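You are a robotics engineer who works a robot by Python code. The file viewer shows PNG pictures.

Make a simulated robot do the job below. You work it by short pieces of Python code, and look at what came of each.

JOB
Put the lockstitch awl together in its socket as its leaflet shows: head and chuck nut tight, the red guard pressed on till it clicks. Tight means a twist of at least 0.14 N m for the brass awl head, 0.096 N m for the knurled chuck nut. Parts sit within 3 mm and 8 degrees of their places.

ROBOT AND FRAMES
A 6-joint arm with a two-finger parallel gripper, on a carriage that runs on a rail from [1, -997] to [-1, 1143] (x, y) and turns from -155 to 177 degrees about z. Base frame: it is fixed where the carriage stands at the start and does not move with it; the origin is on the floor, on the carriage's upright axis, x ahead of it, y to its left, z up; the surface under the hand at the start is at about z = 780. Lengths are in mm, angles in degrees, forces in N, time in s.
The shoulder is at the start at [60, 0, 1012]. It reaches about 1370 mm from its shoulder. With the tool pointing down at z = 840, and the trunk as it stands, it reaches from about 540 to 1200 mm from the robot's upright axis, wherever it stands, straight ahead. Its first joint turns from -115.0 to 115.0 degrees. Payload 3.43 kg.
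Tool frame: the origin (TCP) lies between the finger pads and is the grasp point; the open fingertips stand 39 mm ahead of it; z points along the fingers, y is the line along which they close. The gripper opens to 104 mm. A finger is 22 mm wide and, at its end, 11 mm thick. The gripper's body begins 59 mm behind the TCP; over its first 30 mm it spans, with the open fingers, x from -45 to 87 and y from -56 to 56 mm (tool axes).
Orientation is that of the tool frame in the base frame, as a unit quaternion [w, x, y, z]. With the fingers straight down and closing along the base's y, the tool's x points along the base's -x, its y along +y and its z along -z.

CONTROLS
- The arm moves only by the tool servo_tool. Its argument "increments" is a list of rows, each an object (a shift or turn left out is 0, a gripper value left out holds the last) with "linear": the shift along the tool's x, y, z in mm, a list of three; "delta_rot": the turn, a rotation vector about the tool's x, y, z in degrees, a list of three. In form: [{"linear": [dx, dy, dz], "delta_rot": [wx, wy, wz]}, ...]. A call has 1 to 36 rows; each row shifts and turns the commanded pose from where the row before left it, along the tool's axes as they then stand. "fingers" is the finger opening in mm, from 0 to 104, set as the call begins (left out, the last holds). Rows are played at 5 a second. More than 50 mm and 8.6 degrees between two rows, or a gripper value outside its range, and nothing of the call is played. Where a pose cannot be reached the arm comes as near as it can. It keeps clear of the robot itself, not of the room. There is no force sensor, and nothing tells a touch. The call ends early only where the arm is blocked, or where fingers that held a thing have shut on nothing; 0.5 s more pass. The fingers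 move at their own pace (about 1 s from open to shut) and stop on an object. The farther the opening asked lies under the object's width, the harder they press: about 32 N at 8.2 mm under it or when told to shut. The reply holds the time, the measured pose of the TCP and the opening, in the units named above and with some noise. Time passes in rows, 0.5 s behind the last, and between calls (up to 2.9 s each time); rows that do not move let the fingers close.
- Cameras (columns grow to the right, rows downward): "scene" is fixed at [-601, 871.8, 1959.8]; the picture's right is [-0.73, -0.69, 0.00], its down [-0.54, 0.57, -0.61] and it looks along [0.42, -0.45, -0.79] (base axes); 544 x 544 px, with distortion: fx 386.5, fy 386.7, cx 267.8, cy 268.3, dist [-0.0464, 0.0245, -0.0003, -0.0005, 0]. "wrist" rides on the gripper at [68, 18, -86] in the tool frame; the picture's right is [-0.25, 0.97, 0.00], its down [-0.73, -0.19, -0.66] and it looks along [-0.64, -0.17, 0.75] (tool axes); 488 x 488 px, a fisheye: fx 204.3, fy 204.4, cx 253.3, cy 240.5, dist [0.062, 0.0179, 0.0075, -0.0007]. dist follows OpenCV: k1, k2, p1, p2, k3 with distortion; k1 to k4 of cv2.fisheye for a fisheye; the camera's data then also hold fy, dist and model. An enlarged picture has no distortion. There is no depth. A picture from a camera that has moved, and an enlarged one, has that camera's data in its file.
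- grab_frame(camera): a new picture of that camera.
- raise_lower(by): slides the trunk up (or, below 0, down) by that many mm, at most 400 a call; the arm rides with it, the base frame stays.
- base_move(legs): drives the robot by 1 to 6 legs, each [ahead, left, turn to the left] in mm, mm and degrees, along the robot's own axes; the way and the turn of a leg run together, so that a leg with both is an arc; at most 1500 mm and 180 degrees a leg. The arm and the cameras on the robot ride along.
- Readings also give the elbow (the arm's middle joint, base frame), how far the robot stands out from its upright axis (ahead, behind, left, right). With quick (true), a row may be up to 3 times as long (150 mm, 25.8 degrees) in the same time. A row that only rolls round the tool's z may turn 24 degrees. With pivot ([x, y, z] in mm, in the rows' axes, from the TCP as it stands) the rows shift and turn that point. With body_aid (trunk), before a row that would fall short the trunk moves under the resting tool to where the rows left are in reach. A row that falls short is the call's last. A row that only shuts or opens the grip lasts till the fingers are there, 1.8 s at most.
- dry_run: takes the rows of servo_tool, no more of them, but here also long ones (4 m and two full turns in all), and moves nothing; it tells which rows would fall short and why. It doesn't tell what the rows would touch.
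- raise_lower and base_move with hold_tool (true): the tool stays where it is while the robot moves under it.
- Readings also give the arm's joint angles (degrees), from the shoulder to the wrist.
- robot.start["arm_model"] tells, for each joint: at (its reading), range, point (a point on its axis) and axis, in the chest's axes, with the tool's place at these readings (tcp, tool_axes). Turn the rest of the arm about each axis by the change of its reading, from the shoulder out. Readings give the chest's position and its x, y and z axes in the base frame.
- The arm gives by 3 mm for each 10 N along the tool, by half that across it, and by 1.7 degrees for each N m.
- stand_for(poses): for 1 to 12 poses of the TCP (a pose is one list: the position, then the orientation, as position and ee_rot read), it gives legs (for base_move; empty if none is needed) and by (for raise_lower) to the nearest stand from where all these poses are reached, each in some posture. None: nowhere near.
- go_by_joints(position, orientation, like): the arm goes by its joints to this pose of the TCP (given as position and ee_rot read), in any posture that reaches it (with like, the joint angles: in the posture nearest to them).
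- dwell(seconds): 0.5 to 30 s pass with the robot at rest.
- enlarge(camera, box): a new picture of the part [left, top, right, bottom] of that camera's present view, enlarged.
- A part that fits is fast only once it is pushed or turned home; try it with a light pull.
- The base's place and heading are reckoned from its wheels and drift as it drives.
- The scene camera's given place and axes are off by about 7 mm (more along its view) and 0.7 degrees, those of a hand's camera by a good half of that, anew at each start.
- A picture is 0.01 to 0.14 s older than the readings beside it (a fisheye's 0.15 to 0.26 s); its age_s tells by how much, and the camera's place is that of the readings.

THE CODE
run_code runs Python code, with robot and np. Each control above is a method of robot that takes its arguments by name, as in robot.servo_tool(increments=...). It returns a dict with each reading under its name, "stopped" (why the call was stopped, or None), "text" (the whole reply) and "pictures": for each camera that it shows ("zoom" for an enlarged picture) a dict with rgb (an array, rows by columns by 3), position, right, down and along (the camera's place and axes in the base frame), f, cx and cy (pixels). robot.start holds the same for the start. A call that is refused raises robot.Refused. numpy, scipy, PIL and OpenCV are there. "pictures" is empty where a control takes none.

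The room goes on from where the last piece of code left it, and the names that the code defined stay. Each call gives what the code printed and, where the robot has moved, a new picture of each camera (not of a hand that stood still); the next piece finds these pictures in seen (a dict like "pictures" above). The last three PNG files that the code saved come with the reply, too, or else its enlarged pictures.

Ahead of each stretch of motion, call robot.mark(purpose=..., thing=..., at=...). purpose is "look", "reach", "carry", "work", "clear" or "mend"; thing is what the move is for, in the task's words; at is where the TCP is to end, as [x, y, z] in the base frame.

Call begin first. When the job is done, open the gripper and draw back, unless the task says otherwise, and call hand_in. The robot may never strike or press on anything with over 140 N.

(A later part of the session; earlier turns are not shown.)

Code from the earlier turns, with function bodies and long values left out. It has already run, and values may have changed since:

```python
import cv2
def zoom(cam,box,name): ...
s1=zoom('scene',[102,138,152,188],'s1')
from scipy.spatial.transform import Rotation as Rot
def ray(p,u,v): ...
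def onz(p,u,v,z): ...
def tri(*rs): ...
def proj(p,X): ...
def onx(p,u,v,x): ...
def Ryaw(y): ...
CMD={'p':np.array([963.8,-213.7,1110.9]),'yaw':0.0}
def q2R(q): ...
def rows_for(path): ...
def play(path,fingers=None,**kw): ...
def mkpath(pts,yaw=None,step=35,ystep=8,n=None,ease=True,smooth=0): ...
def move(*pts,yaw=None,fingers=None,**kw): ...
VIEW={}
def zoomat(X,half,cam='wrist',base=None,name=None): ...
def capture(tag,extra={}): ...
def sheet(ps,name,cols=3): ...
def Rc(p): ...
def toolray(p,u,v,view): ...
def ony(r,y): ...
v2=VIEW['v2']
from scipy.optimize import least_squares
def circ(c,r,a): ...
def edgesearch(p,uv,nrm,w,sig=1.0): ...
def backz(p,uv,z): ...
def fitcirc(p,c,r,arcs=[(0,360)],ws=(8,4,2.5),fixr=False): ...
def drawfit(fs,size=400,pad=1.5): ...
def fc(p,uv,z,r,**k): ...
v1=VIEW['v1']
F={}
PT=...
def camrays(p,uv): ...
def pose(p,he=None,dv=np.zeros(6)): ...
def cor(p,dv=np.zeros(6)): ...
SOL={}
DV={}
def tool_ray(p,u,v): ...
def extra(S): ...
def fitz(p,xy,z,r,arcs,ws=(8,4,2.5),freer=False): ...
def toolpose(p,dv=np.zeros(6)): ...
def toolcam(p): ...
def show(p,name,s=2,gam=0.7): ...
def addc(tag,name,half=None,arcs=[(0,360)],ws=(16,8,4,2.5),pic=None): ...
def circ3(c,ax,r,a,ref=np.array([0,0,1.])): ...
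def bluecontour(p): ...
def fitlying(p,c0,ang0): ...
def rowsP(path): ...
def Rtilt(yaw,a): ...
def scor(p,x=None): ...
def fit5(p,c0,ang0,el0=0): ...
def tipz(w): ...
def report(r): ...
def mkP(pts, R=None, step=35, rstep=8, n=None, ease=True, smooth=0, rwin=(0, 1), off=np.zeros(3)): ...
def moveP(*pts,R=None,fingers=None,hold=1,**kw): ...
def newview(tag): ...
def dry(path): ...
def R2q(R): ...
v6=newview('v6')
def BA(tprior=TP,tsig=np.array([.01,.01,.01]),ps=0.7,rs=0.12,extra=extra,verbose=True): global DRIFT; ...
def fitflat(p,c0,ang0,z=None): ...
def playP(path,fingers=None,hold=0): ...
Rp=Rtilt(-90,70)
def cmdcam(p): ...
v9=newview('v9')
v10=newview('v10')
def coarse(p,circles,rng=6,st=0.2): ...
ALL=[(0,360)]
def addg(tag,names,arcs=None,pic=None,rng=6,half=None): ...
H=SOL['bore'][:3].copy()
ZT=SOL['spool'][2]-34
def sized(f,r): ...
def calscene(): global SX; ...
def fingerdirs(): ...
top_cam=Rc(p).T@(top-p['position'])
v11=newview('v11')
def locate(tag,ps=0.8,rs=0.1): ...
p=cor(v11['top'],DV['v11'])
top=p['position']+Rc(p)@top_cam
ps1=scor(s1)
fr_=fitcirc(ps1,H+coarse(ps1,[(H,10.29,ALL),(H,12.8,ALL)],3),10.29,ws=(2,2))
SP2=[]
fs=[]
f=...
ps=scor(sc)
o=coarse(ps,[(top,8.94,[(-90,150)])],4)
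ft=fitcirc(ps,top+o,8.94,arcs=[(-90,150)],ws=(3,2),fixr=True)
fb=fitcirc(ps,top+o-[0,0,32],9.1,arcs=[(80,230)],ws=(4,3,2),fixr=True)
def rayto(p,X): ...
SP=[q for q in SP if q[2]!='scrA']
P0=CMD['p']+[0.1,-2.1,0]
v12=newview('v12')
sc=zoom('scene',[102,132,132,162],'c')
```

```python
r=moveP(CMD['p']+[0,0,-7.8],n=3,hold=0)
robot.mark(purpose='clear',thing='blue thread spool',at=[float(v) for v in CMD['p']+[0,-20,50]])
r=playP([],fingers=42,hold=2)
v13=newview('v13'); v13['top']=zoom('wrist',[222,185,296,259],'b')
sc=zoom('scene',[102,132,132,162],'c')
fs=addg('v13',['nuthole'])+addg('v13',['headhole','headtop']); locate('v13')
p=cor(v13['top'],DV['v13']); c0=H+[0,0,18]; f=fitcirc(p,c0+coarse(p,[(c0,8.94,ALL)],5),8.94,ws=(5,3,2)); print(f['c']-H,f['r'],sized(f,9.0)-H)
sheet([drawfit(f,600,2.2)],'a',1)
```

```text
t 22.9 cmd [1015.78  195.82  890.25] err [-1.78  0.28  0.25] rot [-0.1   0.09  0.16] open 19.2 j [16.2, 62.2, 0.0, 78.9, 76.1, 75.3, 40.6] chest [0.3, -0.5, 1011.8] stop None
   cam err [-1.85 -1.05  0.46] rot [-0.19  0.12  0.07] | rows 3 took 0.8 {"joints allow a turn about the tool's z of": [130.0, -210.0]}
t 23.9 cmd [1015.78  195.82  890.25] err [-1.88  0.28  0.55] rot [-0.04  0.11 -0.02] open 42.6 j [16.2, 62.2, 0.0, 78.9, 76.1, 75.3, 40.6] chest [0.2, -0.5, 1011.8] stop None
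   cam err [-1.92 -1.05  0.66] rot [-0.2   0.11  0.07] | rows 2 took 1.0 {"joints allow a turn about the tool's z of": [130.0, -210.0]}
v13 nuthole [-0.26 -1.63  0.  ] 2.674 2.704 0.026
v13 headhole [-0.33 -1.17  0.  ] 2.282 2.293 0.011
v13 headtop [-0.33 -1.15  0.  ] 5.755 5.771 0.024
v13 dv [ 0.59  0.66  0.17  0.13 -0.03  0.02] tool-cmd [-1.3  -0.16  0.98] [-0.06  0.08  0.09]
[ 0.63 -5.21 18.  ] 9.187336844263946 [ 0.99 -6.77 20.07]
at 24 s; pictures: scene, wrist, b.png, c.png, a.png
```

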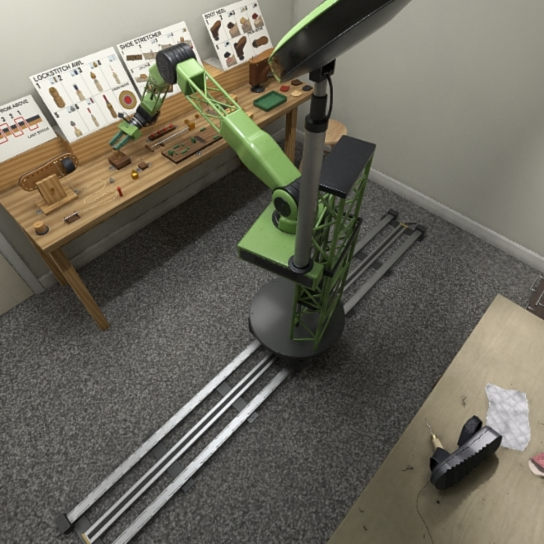

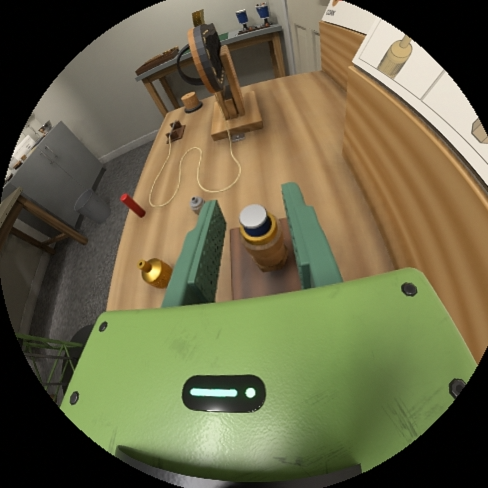

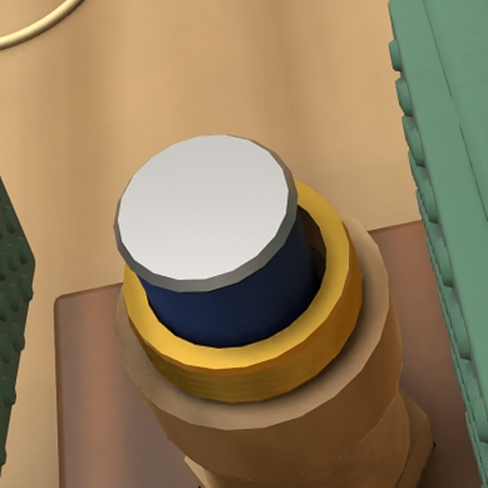

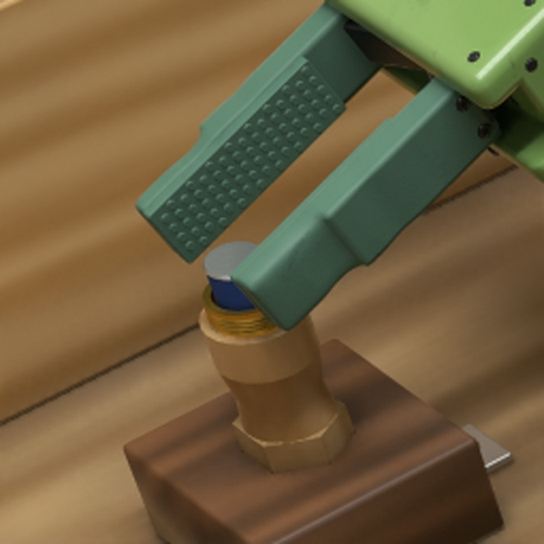

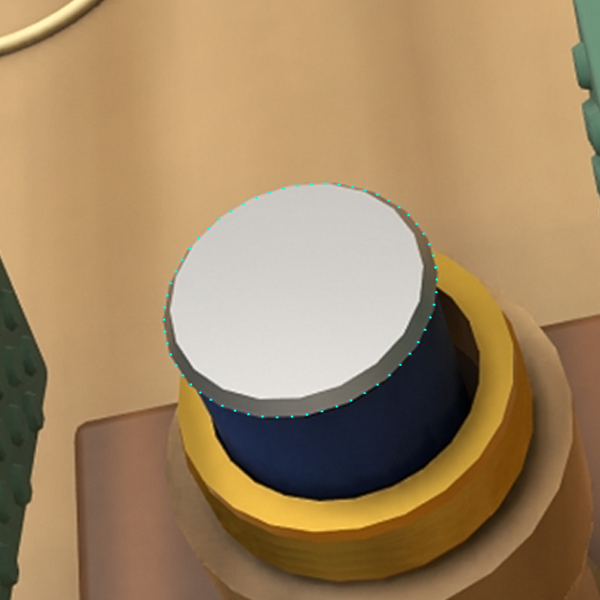

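```python
fs=addg('v13',['rim','bore'],[[(-30,50)],[(200,350)]],pic=v13['top'],rng=2.5); locate('v13')
p=cor(v13['top'],DV['v13']); f=fc(p,(203,207),H[2]+12,8.94,ws=(5,3,2)); print('spool top',sized(f,9.0)-H)
p1=cor(v1['handle'],DV['v1']); ff=fitz(p1,H,H[2]-22,10.29,[(10,55)],ws=(25,8,3)); print('floor',ff['c']-H)
sh=fitz(p,H,H[2]-8,16,[(200,380)],ws=(12,5,3),freer=True); print('shoulder',sh['c']-H,sh['r'])
HD=SOL['headhole'][:3]; p9=cor(v9['head'],DV['v9']); p2=cor(v2['head'],DV['v2'])
def silh(p,uv,ax):
    o,d=ray(p,*uv); t=((ax[:2]-o[:2])@d[:2])/(d[:2]@d[:2]); X=o+t*d; return round(float(np.linalg.norm(X[:2]-ax[:2])),2),round(float(X[2]-ZT),2)
for uv in [(85,140),(108,250),(120,272),(187,283),(213,362),(276,100),(311,205),(311,228),(260,270),(286,352)]: print('head',silh(p9,uv,HD))
pn=cor(v9['nut'],DV['v9'])
for uv in [(60,268),(106,318),(122,318),(142,335),(180,312),(205,342),(285,310),(303,255),(294,224),(228,166)]: print('nut',silh(pn,uv,SOL['nuthole'][:3]))
pg=cor(v9['guard'],DV['v9'])
for uv in [(66,205),(120,330),(172,430),(155,124),(240,218),(328,328)]: print('guard',silh(pg,uv,SOL['gtop']))
print('ZT',ZT)
sheet([drawfit([f,sh],500,1.2),drawfit(ff,500,2.5)],'a',2)
```

```text
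v13 rim [-0.43 -1.23  0.  ] 12.803 12.803 0.027
v13 bore [-0.44 -1.22  0.  ] 10.289 10.289 0.02
v13 dv [ 0.31  0.73  0.24  0.13 -0.09  0.01] tool-cmd [-1.47 -0.11  1.02] [-0.07  0.02  0.08]
spool top [-0.75  0.06 12.13]
floor [  0.     0.   -18.47]
shoulder [ 0.    0.   -7.97] 16.244234953961215
head (15.96, -1.05)
head (16.73, 20.91)
head (15.68, 25.25)
head (5.58, 29.36)
head (5.06, 43.15)
head (16.92, 1.41)
head (16.49, 21.52)
head (15.33, 25.29)
head (5.97, 29.92)
head (5.9, 43.86)
nut (11.13, 0.01)
nut (10.82, 12.68)
nut (9.37, 13.95)
nut (8.92, 18.22)
nut (4.0, 17.42)
nut (4.23, 23.72)
nut (3.9, 24.46)
nut (8.94, 18.2)
nut (10.57, 13.31)
nut (10.57, -0.55)
guard (7.51, -3.35)
guard (8.15, 28.75)
guard (7.78, 47.14)
guard (5.91, -0.87)
guard (6.52, 27.06)
guard (6.43, 47.3)
ZT 780.9287085400084
at 24 s; pictures: a.png
```

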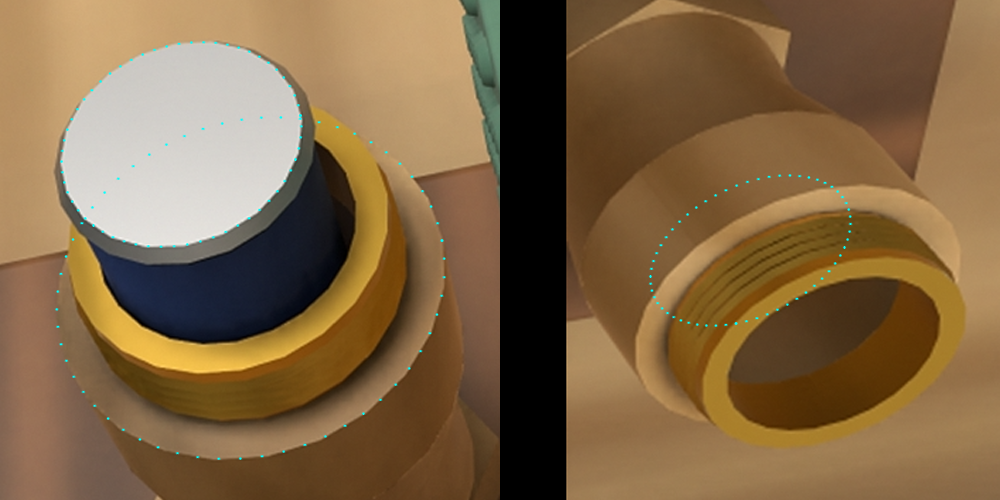

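```python
p10=cor(v10['rimz'],DV['v10']); ff=fitz(p10,H,H[2]-22,10.29,[(115,175)],ws=(8,4,3)); print('floor',ff['c']-H)
b=cor(v13['full'],DV['v13']); print('board',onz(b,345,160,ZT),onz(b,420,268,ZT))
CAMT=np.array([69.1,18.3,-92.5])
Pd=np.r_[HD[:2],ZT+7+tipz(33)]
robot.mark(purpose='reach',thing='brass awl head',at=[float(v) for v in Pd])
path=mkP((CMD['p']+[0,-8,55],[930,210,950],np.r_[HD[:2],915],np.r_[HD[:2],868]),Ryaw(45),smooth=3,rwin=(0.07,1),step=25,rstep=8.4)
print(len(path)); r=playP(path,fingers=54,hold=2)
v14=newview('v14')
fs=addg('v14',['headhole','headtop'])+addg('v14',['nuthole'])
sheet([drawfit(f,400) for f in fs]+[drawfit(ff,400)],'a',4); locate('v14')
```

```text
floor [  0.     0.   -22.15]
board [1142.45  357.98  780.93] [1171.7   180.7   780.93]
20
t 28.4 cmd [869.76 226.01 868.  ] err [-1.76 -0.31  0.4 ] rot [ 0.04 -0.11  0.13] open 54.3 j [0.4, 47.9, 0.0, 98.4, 0.0, 33.6, -30.5] chest [0.1, -0.5, 1011.8] stop None
   cam err [-1.77 -2.71  1.9 ] rot [-0.01 -0.2   0.09] | rows 22 took 4.5 {"joints allow a turn about the tool's z of": [200.0, -140.0]}
v14 headhole [ 0.03 -1.25  0.  ] 2.326 2.293 0.005
v14 headtop [ 0.05 -1.25  0.  ] 5.782 5.771 0.03
v14 nuthole [ 0.46 -0.73  0.  ] 2.724 2.704 0.018
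v14 dv [ 0.47  1.54 -0.55 -0.07  0.07  0.05] tool-cmd [-1.45 -1.22  1.24] [-0.08 -0.13  0.14]
at 28 s; pictures: scene, wrist, a.png
```

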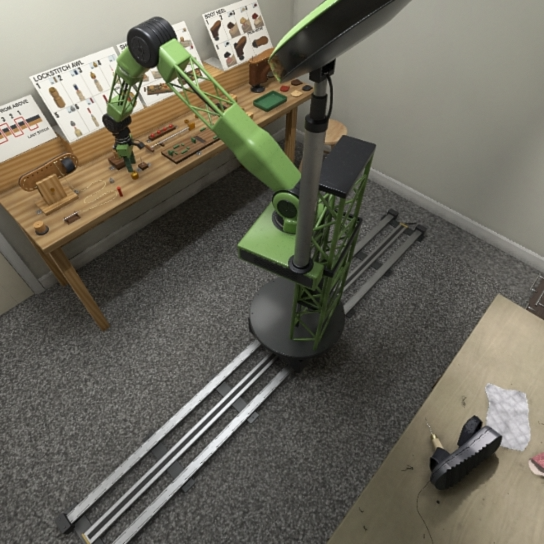

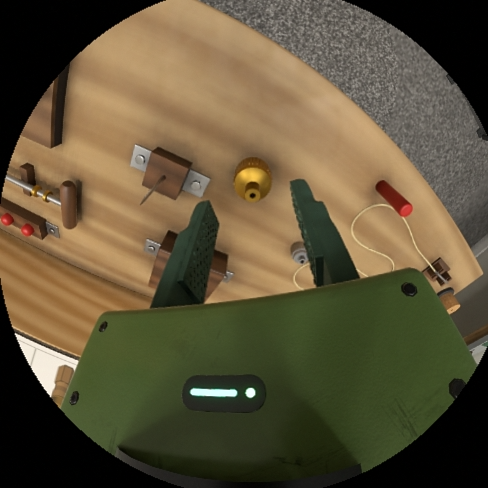

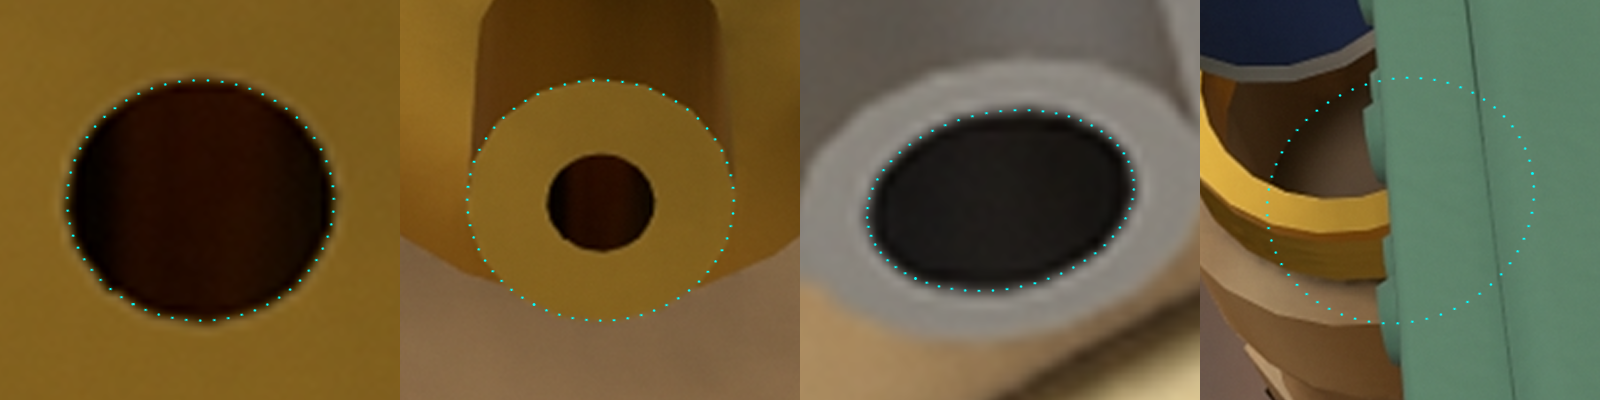

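```python
b=cor(v14['full'],DV['v14']); v14['needle']=zoomat(SOL['ntip']-[0,0,38],44,base=b); show(v14['needle'],'b',2,1)
v14['guard']=zoomat(SOL['gtop']-[0,0,20],35,base=b)
pn=cor(v14['needle'],DV['v14']); print({k:2*proj(pn,SOL[k][:3])+.5 for k in ['ntip','nb00','nb01','nb10','nb11','scrA']})
OFF=np.array([-1.45,-1.0,1.1])
r=moveP(np.r_[HD[:2],860]-OFF,np.r_[HD[:2],838]-OFF,step=13,hold=2)
v15=newview('v15')
fs=addg('v15',['headhole','headtop']); locate('v15')
v15['needle']=zoomat(SOL['ntip']-[0,0,38],50,base=cor(v15['full']))
sheet([drawfit(fs,500,4)],'a',1)
```

```text
{'ntip': array([370.55, 746.35]), 'nb00': array([441.15, 235.09]), 'nb01': array([825.81, 438.86]), 'nb10': array([376.96, 559.74]), 'nb11': array([722.14, 719.74]), 'scrA': array([903.59, 599.08])}
t 29.9 cmd [871.21 227.01 836.9 ] err [-1.41  0.09  1.  ] rot [ 0.15 -0.06 -0.08] open 54.3 j [0.4, 50.1, 0.0, 98.3, 0.0, 31.5, -30.5] chest [0.3, -0.5, 1011.8] stop None
   cam err [-0.32 -2.39  1.3 ] rot [-0.03 -0.21 -0.07] | rows 6 took 1.5 {"joints allow a turn about the tool's z of": [200.0, -140.0]}
v15 headhole [ 0.22 -2.17  0.  ] 2.299 2.293 0.01
v15 headtop [ 0.23 -2.16  0.  ] 5.714 5.771 0.026
v15 dv [-0.63  1.77  0.77  0.05  0.02  0.04] tool-cmd [-0.99 -0.5   2.09] [ 0.03 -0.19 -0.03]
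at 30 s; pictures: scene, wrist, b.png, a.png
```

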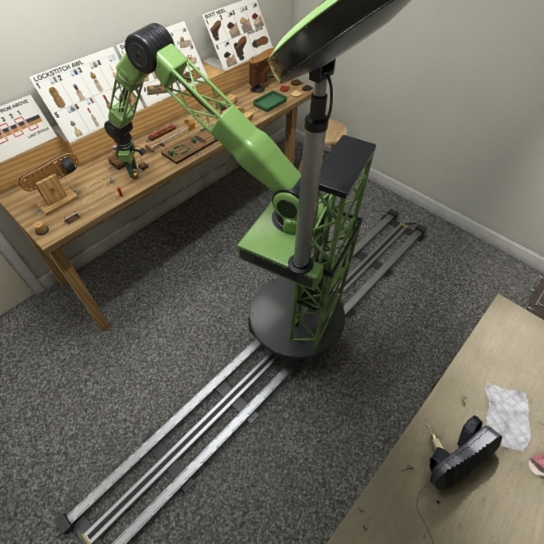

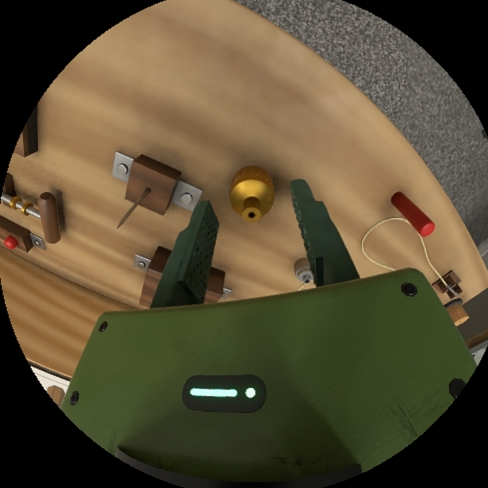

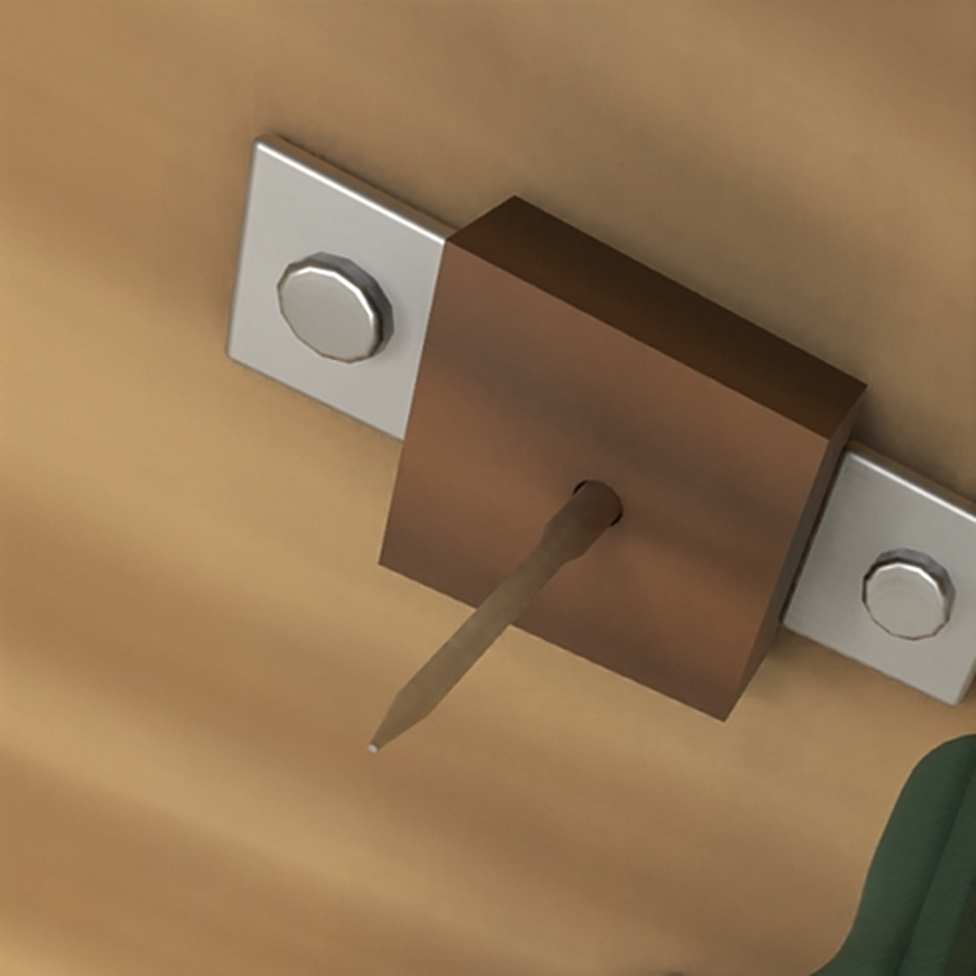

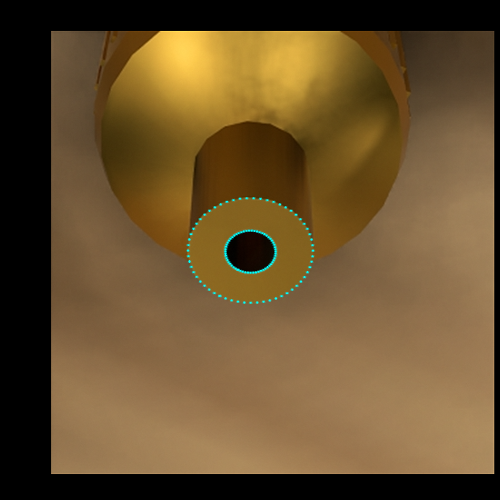

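```python
def fitline(p,a,b,w=(6,2.5),lo=.08,hi=.92):
    a=np.array(a,float);b=np.array(b,float)
    for ww in w:
        t=np.linspace(lo,hi,50); d=(b-a)/np.linalg.norm(b-a); n=np.array([d[1],-d[0]]); uv=a+t[:,None]*(b-a)
        e,ok,gm=edgesearch(p,uv,np.tile(n,(50,1)),ww); s=((e-uv)@n)[ok]; tt=t[ok]
        if ok.sum()<8: return a,b,0
        best=None
        for i in range(0,len(tt),2):
            for j in range(i+6,len(tt),3):
                k=(s[j]-s[i])/(tt[j]-tt[i]); m=np.abs(s-s[i]-k*(tt-tt[i]))<0.5
                if best is None or m.sum()>best.sum(): best=m
        k,c=np.polyfit(tt[best],s[best],1); a,b=a+n*c,b+n*(c+k)
    return a,b,int(best.sum())
def isect(l1,l2):
    h=lambda l:np.cross(np.r_[l[0],1],np.r_[l[1],1]); x=np.cross(h(l1),h(l2)); return x[:2]/x[2]
def addblock(tag,raw=None,w=(7,2.5)):
    ks=['nb00','nb01','nb11','nb10']; dv=DV.get(tag,np.zeros(6))
    if raw is None:
        b=cor(VIEW[tag]['full'],dv); X=np.mean([SOL[k] for k in ks],0); raw=zoomat(X,max(34,204*33/np.linalg.norm(X-b['position'])),base=b)
    p=cor(raw,dv); uv=[proj(p,SOL[k]) for k in ks]
    L=[fitline(p,uv[i],uv[(i+1)%4],w) for i in range(4)]; im=p['rgb'].copy()
    for i,k in enumerate(ks):
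        if min(L[i-1][2],L[i][2])>=28:
            q=isect(L[i-1],L[i]); PT[tag,k]=(raw,tuple(q)); cv2.circle(im,tuple(np.round(q).astype(int).tolist()),3,(0,255,255),1)
    print(tag,'block inliers',[l[2] for l in L]); return im
PT['v14','ntip']=(v14['needle'],(372.5/2-.25,747/2-.25))
ims=[addblock('v14',v14['needle']),addblock('v15'),addblock('v1',v1['needle']),addblock('v6',v6['needle'])]
addg('v15',['nuthole'])
TP=CAMT-np.array([67.65,17.14,-86.9]); print(TP)
BA(tprior=TP,tsig=np.array([.5,.5,.5]))
for t in ['v10','v11','v13','v14','v15']: locate(t)
sheet(ims,'a',2)
```

```text
v14 block inliers [50, 46, 45, 50]
v15 block inliers [50, 48, 45, 50]
v1 block inliers [50, 49, 46, 50]
v6 block inliers [50, 50, 50, 50]
v15 nuthole [ 0.27 -2.77  0.  ] 2.69 2.704 0.014
[ 1.45  1.16 -5.6 ]
cost 164.9 HE [ 0.44  0.19 -0.16  1.21  1.26 -5.93  0.9  -1.16  0.02] sd [0.06 0.07 0.08 0.32 0.31 0.39 0.61 1.23 0.08]
v0 [ 0.38 -0.08 -0.19 -0.02 -0.01 -0.11]
v1 [ 0.56  0.59 -0.12  0.01 -0.09 -0.04]
v10 [-0.05 -0.92  0.03  0.03 -0.01  0.03]
v11 [-0.77  0.01  0.19  0.02  0.   -0.03]
v13 [ 0.55  0.02  0.18  0.08 -0.02  0.03]
v14 [ 0.67  0.43 -0.08 -0.07  0.16 -0.04]
v15 [-0.47  0.61  0.6   0.03 -0.05  0.12]
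v2 [ 0.07 -0.4  -0.61  0.06  0.07  0.13]
v4 [-0.96 -0.18  1.25  0.08  0.08 -0.08]
v6 [-0.1  -0.25 -0.51 -0.2  -0.11 -0.08]
v9 [ 0.14  0.16 -0.73 -0.08  0.02  0.05]
bore [1015.48  213.46  868.96   10.3 ] sd [0.37 0.38 0.42]
headhole [870.15 225.56 824.29   2.3 ] sd [0.35 0.34 0.44]
headtop [870.15 225.55 824.3    5.76] sd [0.35 0.34 0.44]
nuthole [922.02 321.62 804.13   2.7 ] sd [0.37 0.42 0.49]
rim [1015.49  213.46  868.96   12.81] sd [0.37 0.38 0.42]
scrA [905.53 183.39 786.03   4.55] sd [0.38 0.35 0.49]
spool [823.98 203.   814.31   8.94] sd [0.36 0.36 0.45]
gtop [806.47 346.96 827.75] sd [0.44 0.46 0.57]
nb00 [887.39 135.4  796.46] sd [0.42 0.38 0.49]
nb01 [887.33 171.4  796.45] sd [0.39 0.36 0.49]
nb10 [923.31 135.49 796.46] sd [0.44 0.38 0.49]
nb11 [923.31 171.42 796.46] sd [0.41 0.37 0.49]
ntip [905.49 153.35 844.89] sd [0.44 0.36 0.49]
scrB [1015.17  161.39  785.31] sd [0.63 0.47 0.69]
v10 dv [-0.06 -0.93  0.05  0.03 -0.01  0.03] tool-cmd [ 0.05 -2.39  2.16] [-0.07  0.08  0.14]
v11 dv [-0.76  0.01  0.2   0.02  0.   -0.03] tool-cmd [-0.07 -0.67  0.29] [-0.09  0.11  0.13]
v13 dv [ 0.54  0.02  0.19  0.08 -0.02  0.03] tool-cmd [-0.42 -0.6   1.25] [-0.12  0.09  0.1 ]
v14 dv [ 0.67  0.42 -0.1  -0.07  0.16 -0.04] tool-cmd [-1.02 -1.61  1.02] [-0.08 -0.04  0.05]
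v15 dv [-0.47  0.6   0.62  0.03 -0.05  0.11] tool-cmd [-0.47 -0.78  1.43] [ 0.   -0.25  0.05]
at 30 s; pictures: a.png
```

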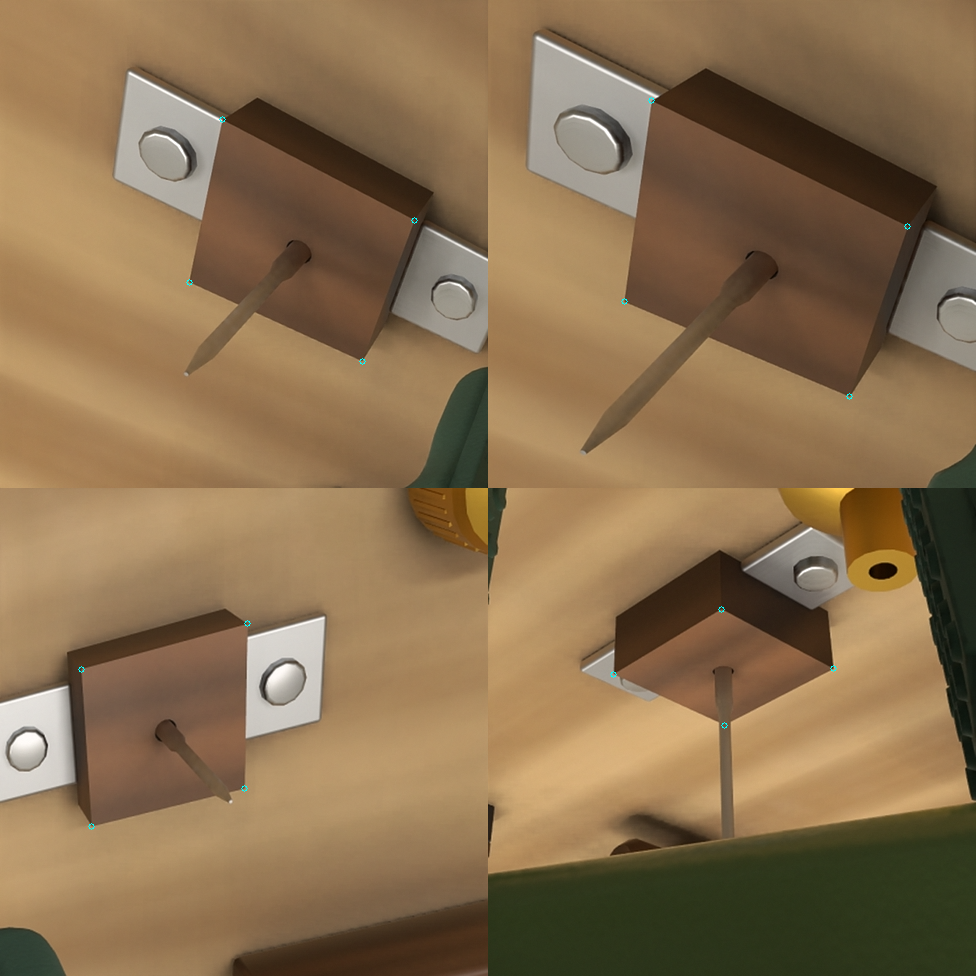

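```python
H=SOL['bore'][:3].copy(); HD=SOL['headhole'][:3].copy(); ZT=780.3
OFF=np.array([-0.45,-0.8,1.3])
Pd=np.r_[HD[:2],ZT+7+tipz(33)]-OFF
r=moveP(Pd+[0,0,15],Pd,step=11,hold=1)
v16=newview('v16'); fs=addg('v16',['headhole','headtop']); addblock('v16'); locate('v16')
T,Rt=toolpose(v16['full'],DV['v16']); e=Rt.T@(HD-T); print('head top in tool',e)
if np.hypot(*e[:2])<0.8:
    r=playP([],fingers=27,hold=2)
    v17=newview('v17'); v17['held']=zoom('wrist',[205,175,305,275],'b'); show(v17['held'],'b',1.6)
```

```text
t 30.9 cmd [870.6  226.36 812.19] err [0.4  0.64 1.51] rot [ 0.15 -0.06 -0.08] open 54.3 j [0.3, 51.7, 0.0, 98.5, 0.0, 29.7, -30.4] chest [0.2, -0.5, 1011.8] stop None
   cam err [-0.6  -0.52  1.61] rot [-0.09 -0.11  0.02] | rows 5 took 1.0 {"joints allow a turn about the tool's z of": [200.0, -140.0]}
v16 headhole [-1.53 -0.83  0.  ] 2.289 2.299 0.009
v16 headtop [-1.53 -0.83  0.  ] 5.681 5.76 0.024
v16 block inliers [0, 46, 0, 50]
v16 dv [ 0.74  0.4   0.93  0.01 -0.04 -0.  ] tool-cmd [ 0.21 -0.1   2.59] [-0.08 -0.15  0.02]
head top in tool [ 0.95 -0.06 -9.51]
at 31 s; pictures: scene, wrist, 210_zoom.png, 211_zoom.png
```

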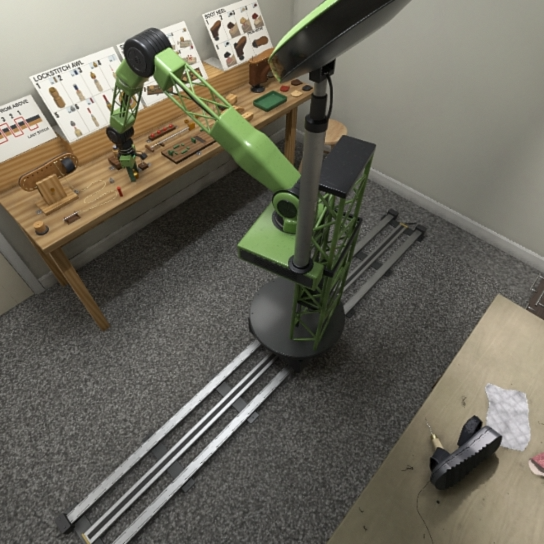

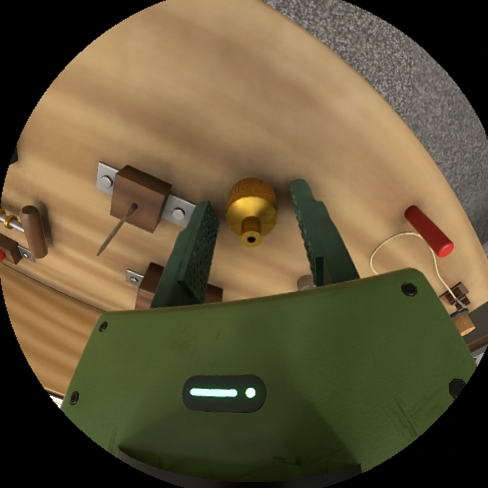

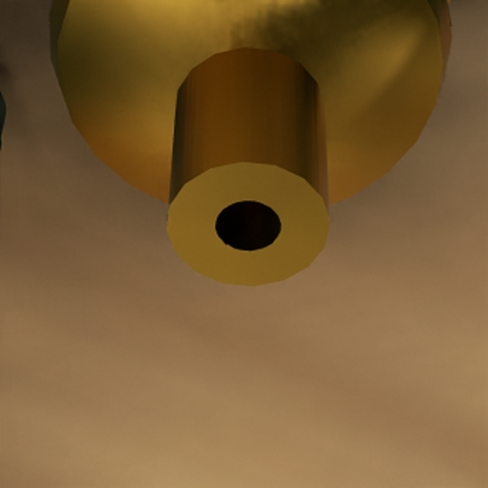

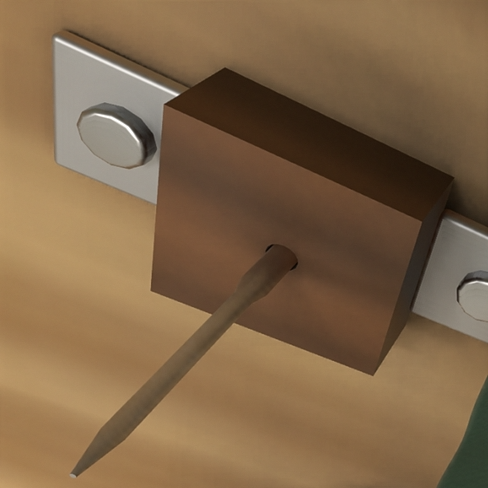

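```python
addblock('v16',w=(10,2.5)); locate('v16',ps=1.5)
T,Rt=toolpose(v16['full'],DV['v16']); e=Rt.T@(HD-T); print('head top in tool',e)
sheet([drawfit(fs,200)],'a',1)
```

```text
v16 block inliers [50, 48, 46, 50]
v16 dv [ 0.77  0.37  0.86  0.01 -0.07  0.05] tool-cmd [ 0.25 -0.08  2.55] [-0.08 -0.18  0.07]
head top in tool [ 0.99 -0.05 -9.55]
at 31 s; pictures: a.png
```

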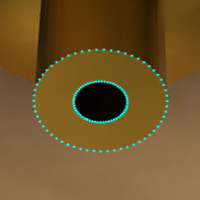

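```python
r=playP([(CMD['p']+CMD['R']@np.array([0.95,0,0.8]),CMD['R'])],fingers=38,hold=0)
r=playP([],fingers=27,hold=3)
v17=newview('v17'); v17['held']=zoom('wrist',[205,170,305,270],'b'); show(v17['held'],'b',1.6)
DV['v17']=DV['v16'].copy(); addblock('v17',w=(12,2.5)); locate('v17',ps=1.5); addblock('v17'); 
fs=addg('v17',['headhole','headtop']); locate('v17',ps=1.5)
T,Rt=toolpose(v17['full'],DV['v17']); e=Rt.T@(HD-T); print('head top in tool',e,'axis',Rt.T@[0,0,1]*57.3)
```

```text
t 31.6 cmd [869.93 225.69 811.39] err [-0.63  0.71  1.31] rot [ 0.15 -0.06 -0.08] open 38.6 j [0.4, 51.7, 0.0, 98.7, 0.0, 29.6, -30.4] chest [0.2, -0.5, 1011.8] stop None
   cam err [-0.72  1.28  1.47] rot [-0.07 -0.25  0.01] | rows 1 took 0.7 {"joints allow a turn about the tool's z of": [200.0, -140.0]}
t 32.6 cmd [869.93 225.69 811.39] err [-0.53  0.71  1.11] rot [ 0.15 -0.06 -0.08] open 32.6 j [0.4, 51.7, 0.0, 98.6, 0.0, 29.5, -30.4] chest [0.2, -0.5, 1011.8] stop None
   cam err [-0.73  1.28  1.26] rot [-0.07 -0.24  0.01] | rows 3 took 1.0 {"joints allow a turn about the tool's z of": [200.0, -140.0]}
v17 block inliers [50, 50, 45, 50]
v17 dv [ 0.91 -1.42 -0.6  -0.    0.01 -0.01] tool-cmd [ 0.17 -0.16  0.64] [-0.07 -0.23  0.  ]
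v17 block inliers [50, 48, 45, 49]
v17 headhole [-0.32  1.74  0.  ] 2.336 2.299 0.005
v17 headtop [-0.31  1.75  0.  ] 5.804 5.76 0.026
v17 dv [ 0.87 -1.38 -0.69 -0.04 -0.01  0.01] tool-cmd [ 0.14 -0.16  0.55] [-0.11 -0.25  0.02]
head top in tool [ -0.1   -0.09 -12.35] axis [ -0.1   -0.26 -57.29]
at 33 s; pictures: scene, wrist, b.png
```

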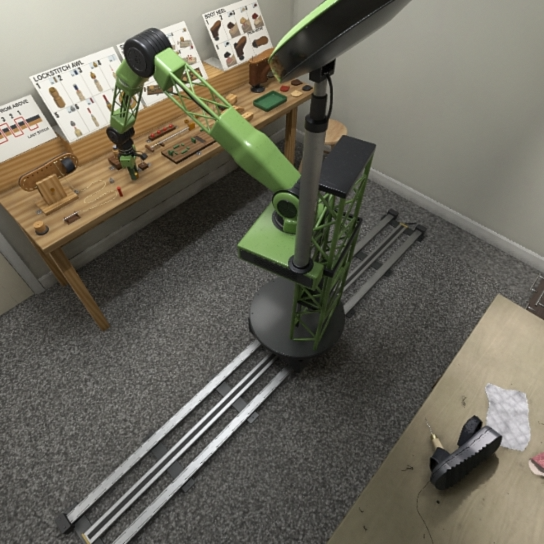

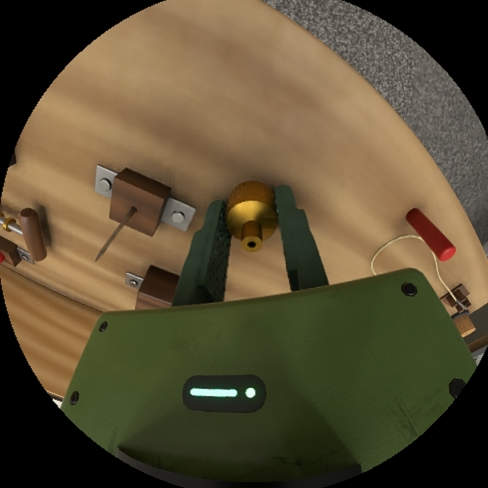

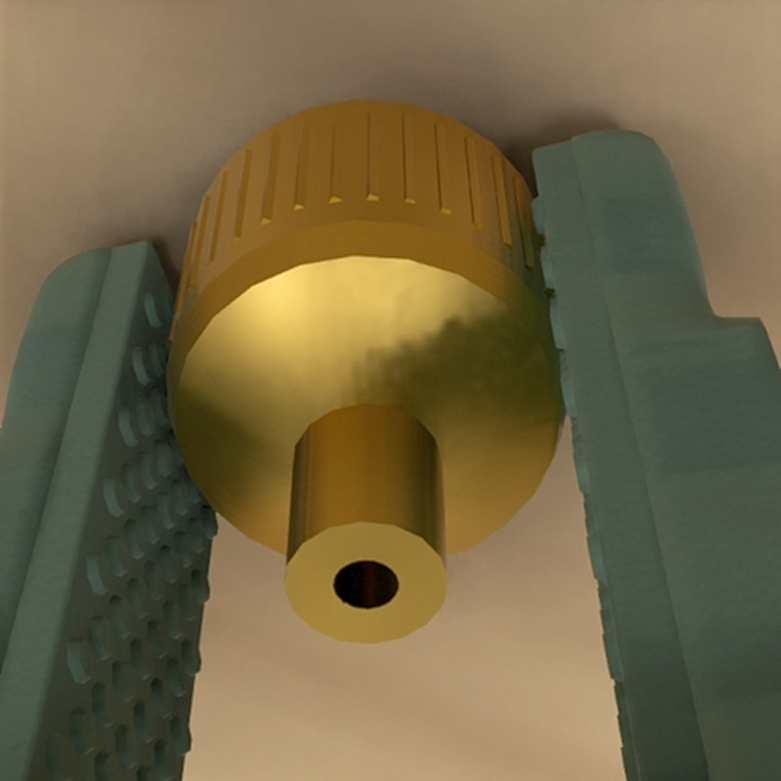

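```python
HT=e.copy()
OFF=np.array([0,-0.4,0.8])
Pa=np.r_[H[:2],H[2]+22+31.65]-OFF
robot.mark(purpose='carry',thing='brass awl head',at=[float(v) for v in Pa-[0,0,24]])
path=mkP((CMD['p']+[0,0,95],[950,219,945],Pa+[0,0,22],Pa),Ryaw(170),smooth=3,rwin=(0.07,0.98),step=22,rstep=8.4)
print(len(path)); r=playP(path,hold=3)
v18=newview('v18'); v18['held']=zoom('wrist',[205,145,305,245],'b'); show(v18['held'],'b',2)
sc=zoom('scene',[97,122,147,172],'c')
```

```text
18
t 36.9 cmd [1015.48  213.86  921.81] err [-0.38 -0.66  0.49] rot [ 0.11 -0.01  0.24] open 32.6 j [3.2, 53.9, 0.0, 73.7, 0.1, 52.3, -158.5] chest [0.2, -0.5, 1011.8] stop None
   cam err [-0.62 -1.69  0.39] rot [ 0.17 -0.02  0.13] | rows 21 took 4.3 {"joints allow a turn about the tool's z of": [330.0, -10.0]}
at 37 s; pictures: scene, wrist, b.png, c.png
```

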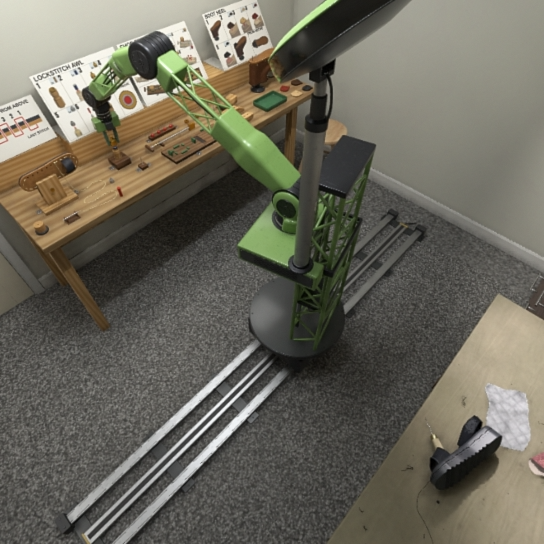

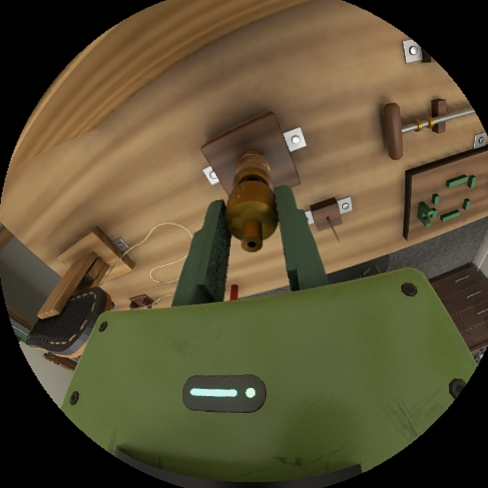

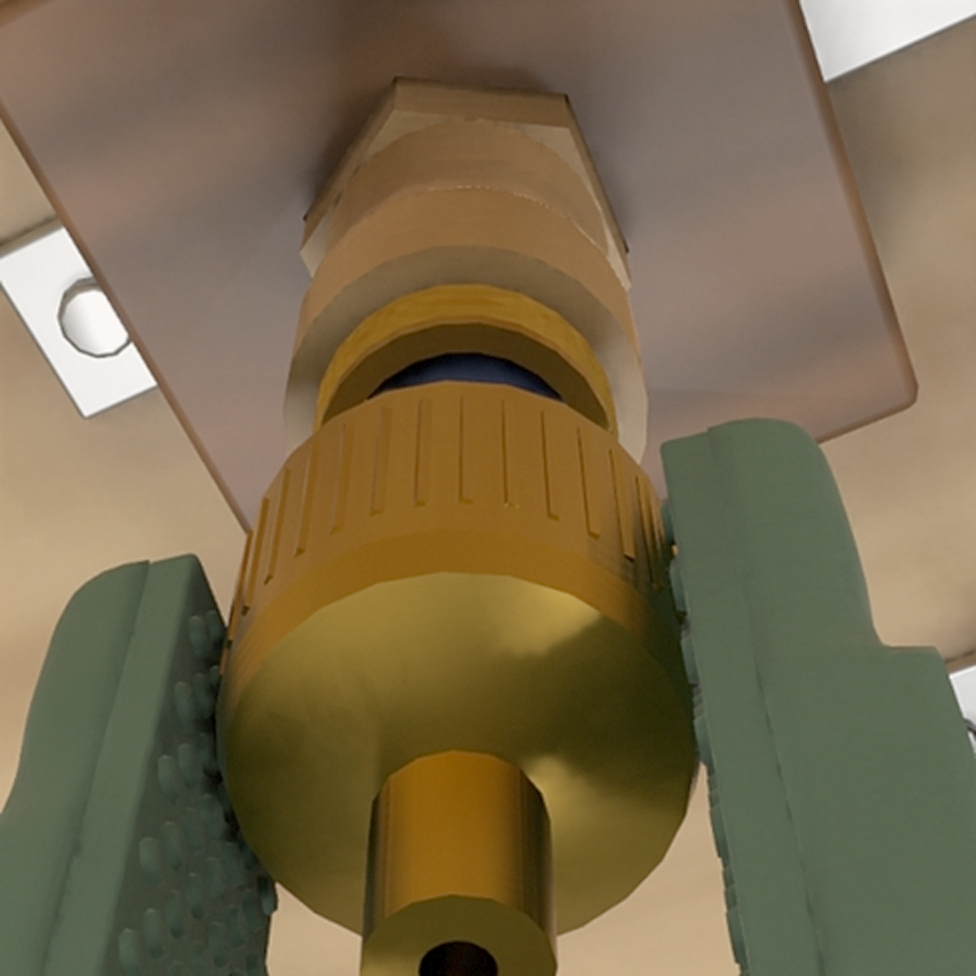

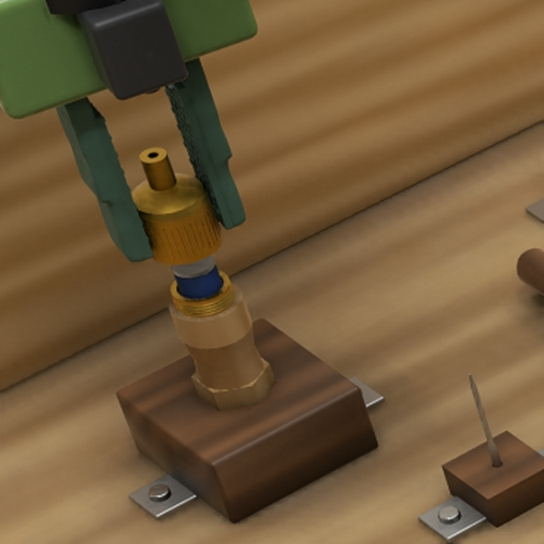

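```python
def camaz(tag):
    o=cor(VIEW[tag]['full'])['position']; return np.degrees(np.arctan2(o[1]-H[1],o[0]-H[0]))
a0=camaz('v18'); print(a0)
zz=zoomat(H,30,base=cor(v18['full']))
fs=addg('v18',['rim','bore'],[[(a0-70,a0+70)],[(a0-45,a0+45)]],pic=zz,rng=3); locate('v18',ps=1.5)
im=addblock('v18',w=(10,2.5)); locate('v18',ps=1.5)
def heldtop(name,guess,r=None):
    raw=robot.grab_frame(camera='wrist')['pictures']['wrist']; z=zoomat(guess,30,base=toolcam(raw)); p=toolcam(z)
    r=r or SOL[name][3]; f=fitcirc(p,guess+coarse(p,[(guess,r,ALL)],4),r,ws=(5,3,2)); return f
fh=heldtop('headhole',HT); print('held',fh['c'],fh['r'])
T,Rt=toolpose(v18['full'],DV['v18']); top=T+Rt@HT; bot=T+Rt@(HT+np.array([0.1,0.26,57.3])/57.3*44); print('top',top-H,'bottom',bot-H)
ps=scor(sc); o=coarse(ps,[(top,2.3,ALL),(top,5.76,ALL)],4); ft=fitcirc(ps,top+o,2.3,ws=(2,1.5)); print('scene',ft['c']-top)
sheet([drawfit(fs,488),im,drawfit(fh,488,3)],'a',3)
```

```text
-26.051918522814262
v18 rim [-1.7  -0.94  0.  ] 12.811 12.811 0.026
v18 bore [-1.65 -0.98  0.  ] 10.296 10.296 0.026
v18 dv [ 1.84  0.83  0.58  0.01 -0.01 -0.01] tool-cmd [ 1.25 -0.84  0.95] [ 0.18 -0.03  0.12]
v18 block inliers [45, 34, 50, 50]
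v18 dv [ 2.09  0.99  0.81 -0.07  0.05  0.  ] tool-cmd [ 1.39 -0.82  1.21] [0.1  0.03 0.13]
held [ -0.13  -0.09 -12.35] 2.3199546298705047
top [ 1.32 -0.33 66.42] bottom [ 1.34 -0.47 22.42]
scene [-1.04  1.43  0.  ]
at 37 s; pictures: a.png
```

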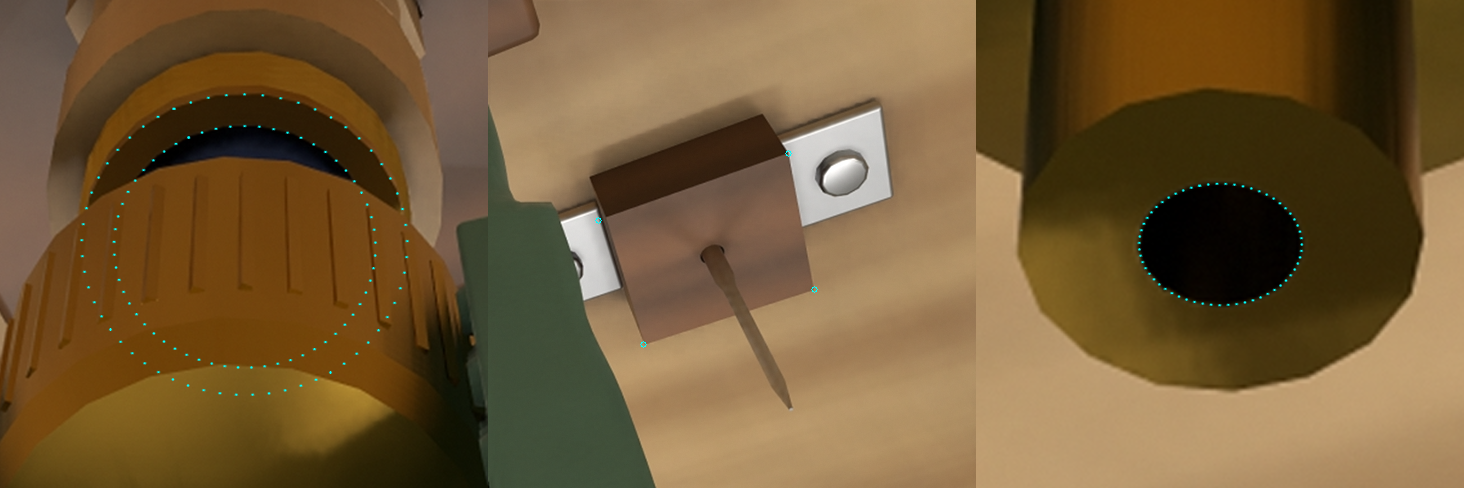

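```python
raw=PT['v18','nb00'][0]; PT['v18','nb11']=(raw,(606-488,218)); PT['v18','ntip']=(raw,(790-488,408))
locate('v18',ps=1.5)
T,Rt=toolpose(v18['full'],DV['v18']); top=T+Rt@HT; print('top',top-H)
calscene()
def scn(p):
    # scene camera, shifted so that the bore lands exactly
    q=scor(p); o,d=ray(scor(s1),*SP[0][1]); w=SOL['bore'][:3]-o; q['position']=q['position']+(w-d*(w@d)); return q
ps=scn(sc); o=coarse(ps,[(top,2.3,ALL),(top,5.76,ALL)],4); ft=fitcirc(ps,top+o,2.3,ws=(2,1.5)); print('scene',ft['c']-top)
p=cor(v18['full'],DV['v18']); X,e_=tri(rayto(ps,ft['c']),rayto(p,top)); print(X-H,e_)
v18['sock']=zoom('wrist',[195,100,315,220],'a'); v18['str']=zoom('wrist',[370,30,488,200],'b')
```

```text
v18 dv [ 1.96  0.79  0.42  0.01  0.06 -0.05] tool-cmd [ 1.28 -0.83  0.88] [0.18 0.04 0.08]
top [ 1.21 -0.36 66.08]
[ 1.01 -0.74 -1.4  -0.44  0.04 -0.1 ] [ 0.88  0.35  0.49  0.19 -0.54  0.02  0.51  0.37 -1.32 -0.63 -0.3  -0.71
  0.26  0.39  0.1  -0.07 -0.14 -0.55  0.05 -0.12]
scene [-1.84  0.91  0.  ]
[ 0.59 -0.01 65.29] [0.06, 0.06]
at 37 s; pictures: a.png, b.png
```

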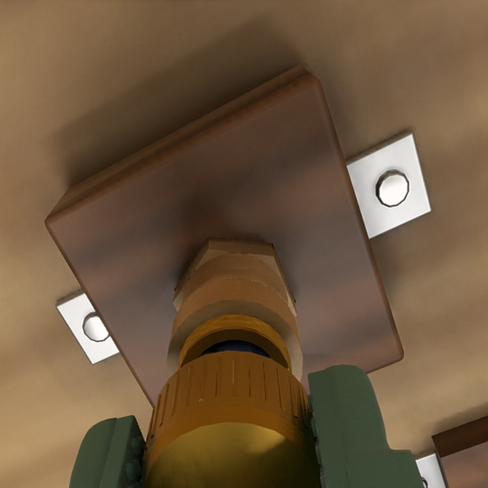

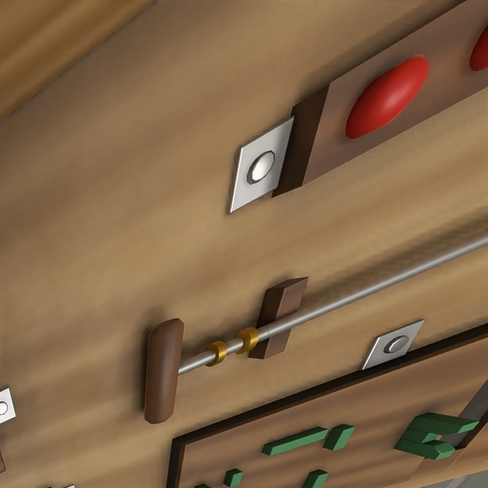

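```python
AX=CMD['p'][:2]+[-0.9,0.3]; Z0=CMD['p'][2]-21.7   # commanded z at which the head's bottom is level with the rim
r=moveP(np.r_[AX,Z0+16],np.r_[AX,Z0-3],step=5.5,hold=2)
def scenehead(ztop,box=[100,125,140,165],name='c',rs=(2.3,5.76)):
    sc=zoom('scene',box,name); ps=scn(sc); top=np.r_[H[:2],ztop]
    o=coarse(ps,[(top,q,ALL) for q in rs],6); ft=fitcirc(ps,top+o,rs[0],ws=(2,1.5)); o_,d=rayto(ps,ft['c'])
    t=((H[:2]-o_[:2])@d[:2])/(d[:2]@d[:2]); X=o_+t*d; print('scene: top rel. rim',X-H,'r',round(ft['r'],2)); return X
scenehead(H[2]+42)
fh=heldtop('headhole',HT); print('held',fh['c'],fh['r'])
v19=newview('v19'); DV['v19']=DV['v18'].copy()
SOL['sh']=np.r_[H[:2],H[2]-7.97,16.24]
v19['held']=zoom('wrist',[205,145,305,245],'b'); show(v19['held'],'b',2)
v19['sock']=zoom('wrist',[185,95,325,235],'a')
```

```text
t 38.8 cmd [1014.58  214.16  897.11] err [-1.48  0.04  3.89] rot [-0.02 -0.23  0.02] open 32.6 j [3.1, 54.9, 0.0, 74.5, -0.1, 50.5, -158.3] chest [-0.1, 0.5, 1011.5] stop None
   cam err [-0.28 -0.7   4.28] rot [-0.08 -0.19  0.17] | rows 9 took 1.9 {"joints allow a turn about the tool's z of": [330.0, -10.0]}
scene: top rel. rim [ 0.08  0.19 42.86] r 2.15
held [ -0.23  -0.13 -12.35] 2.3183789351412027
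at 39 s; pictures: scene, wrist, c.png, b.png, a.png
```

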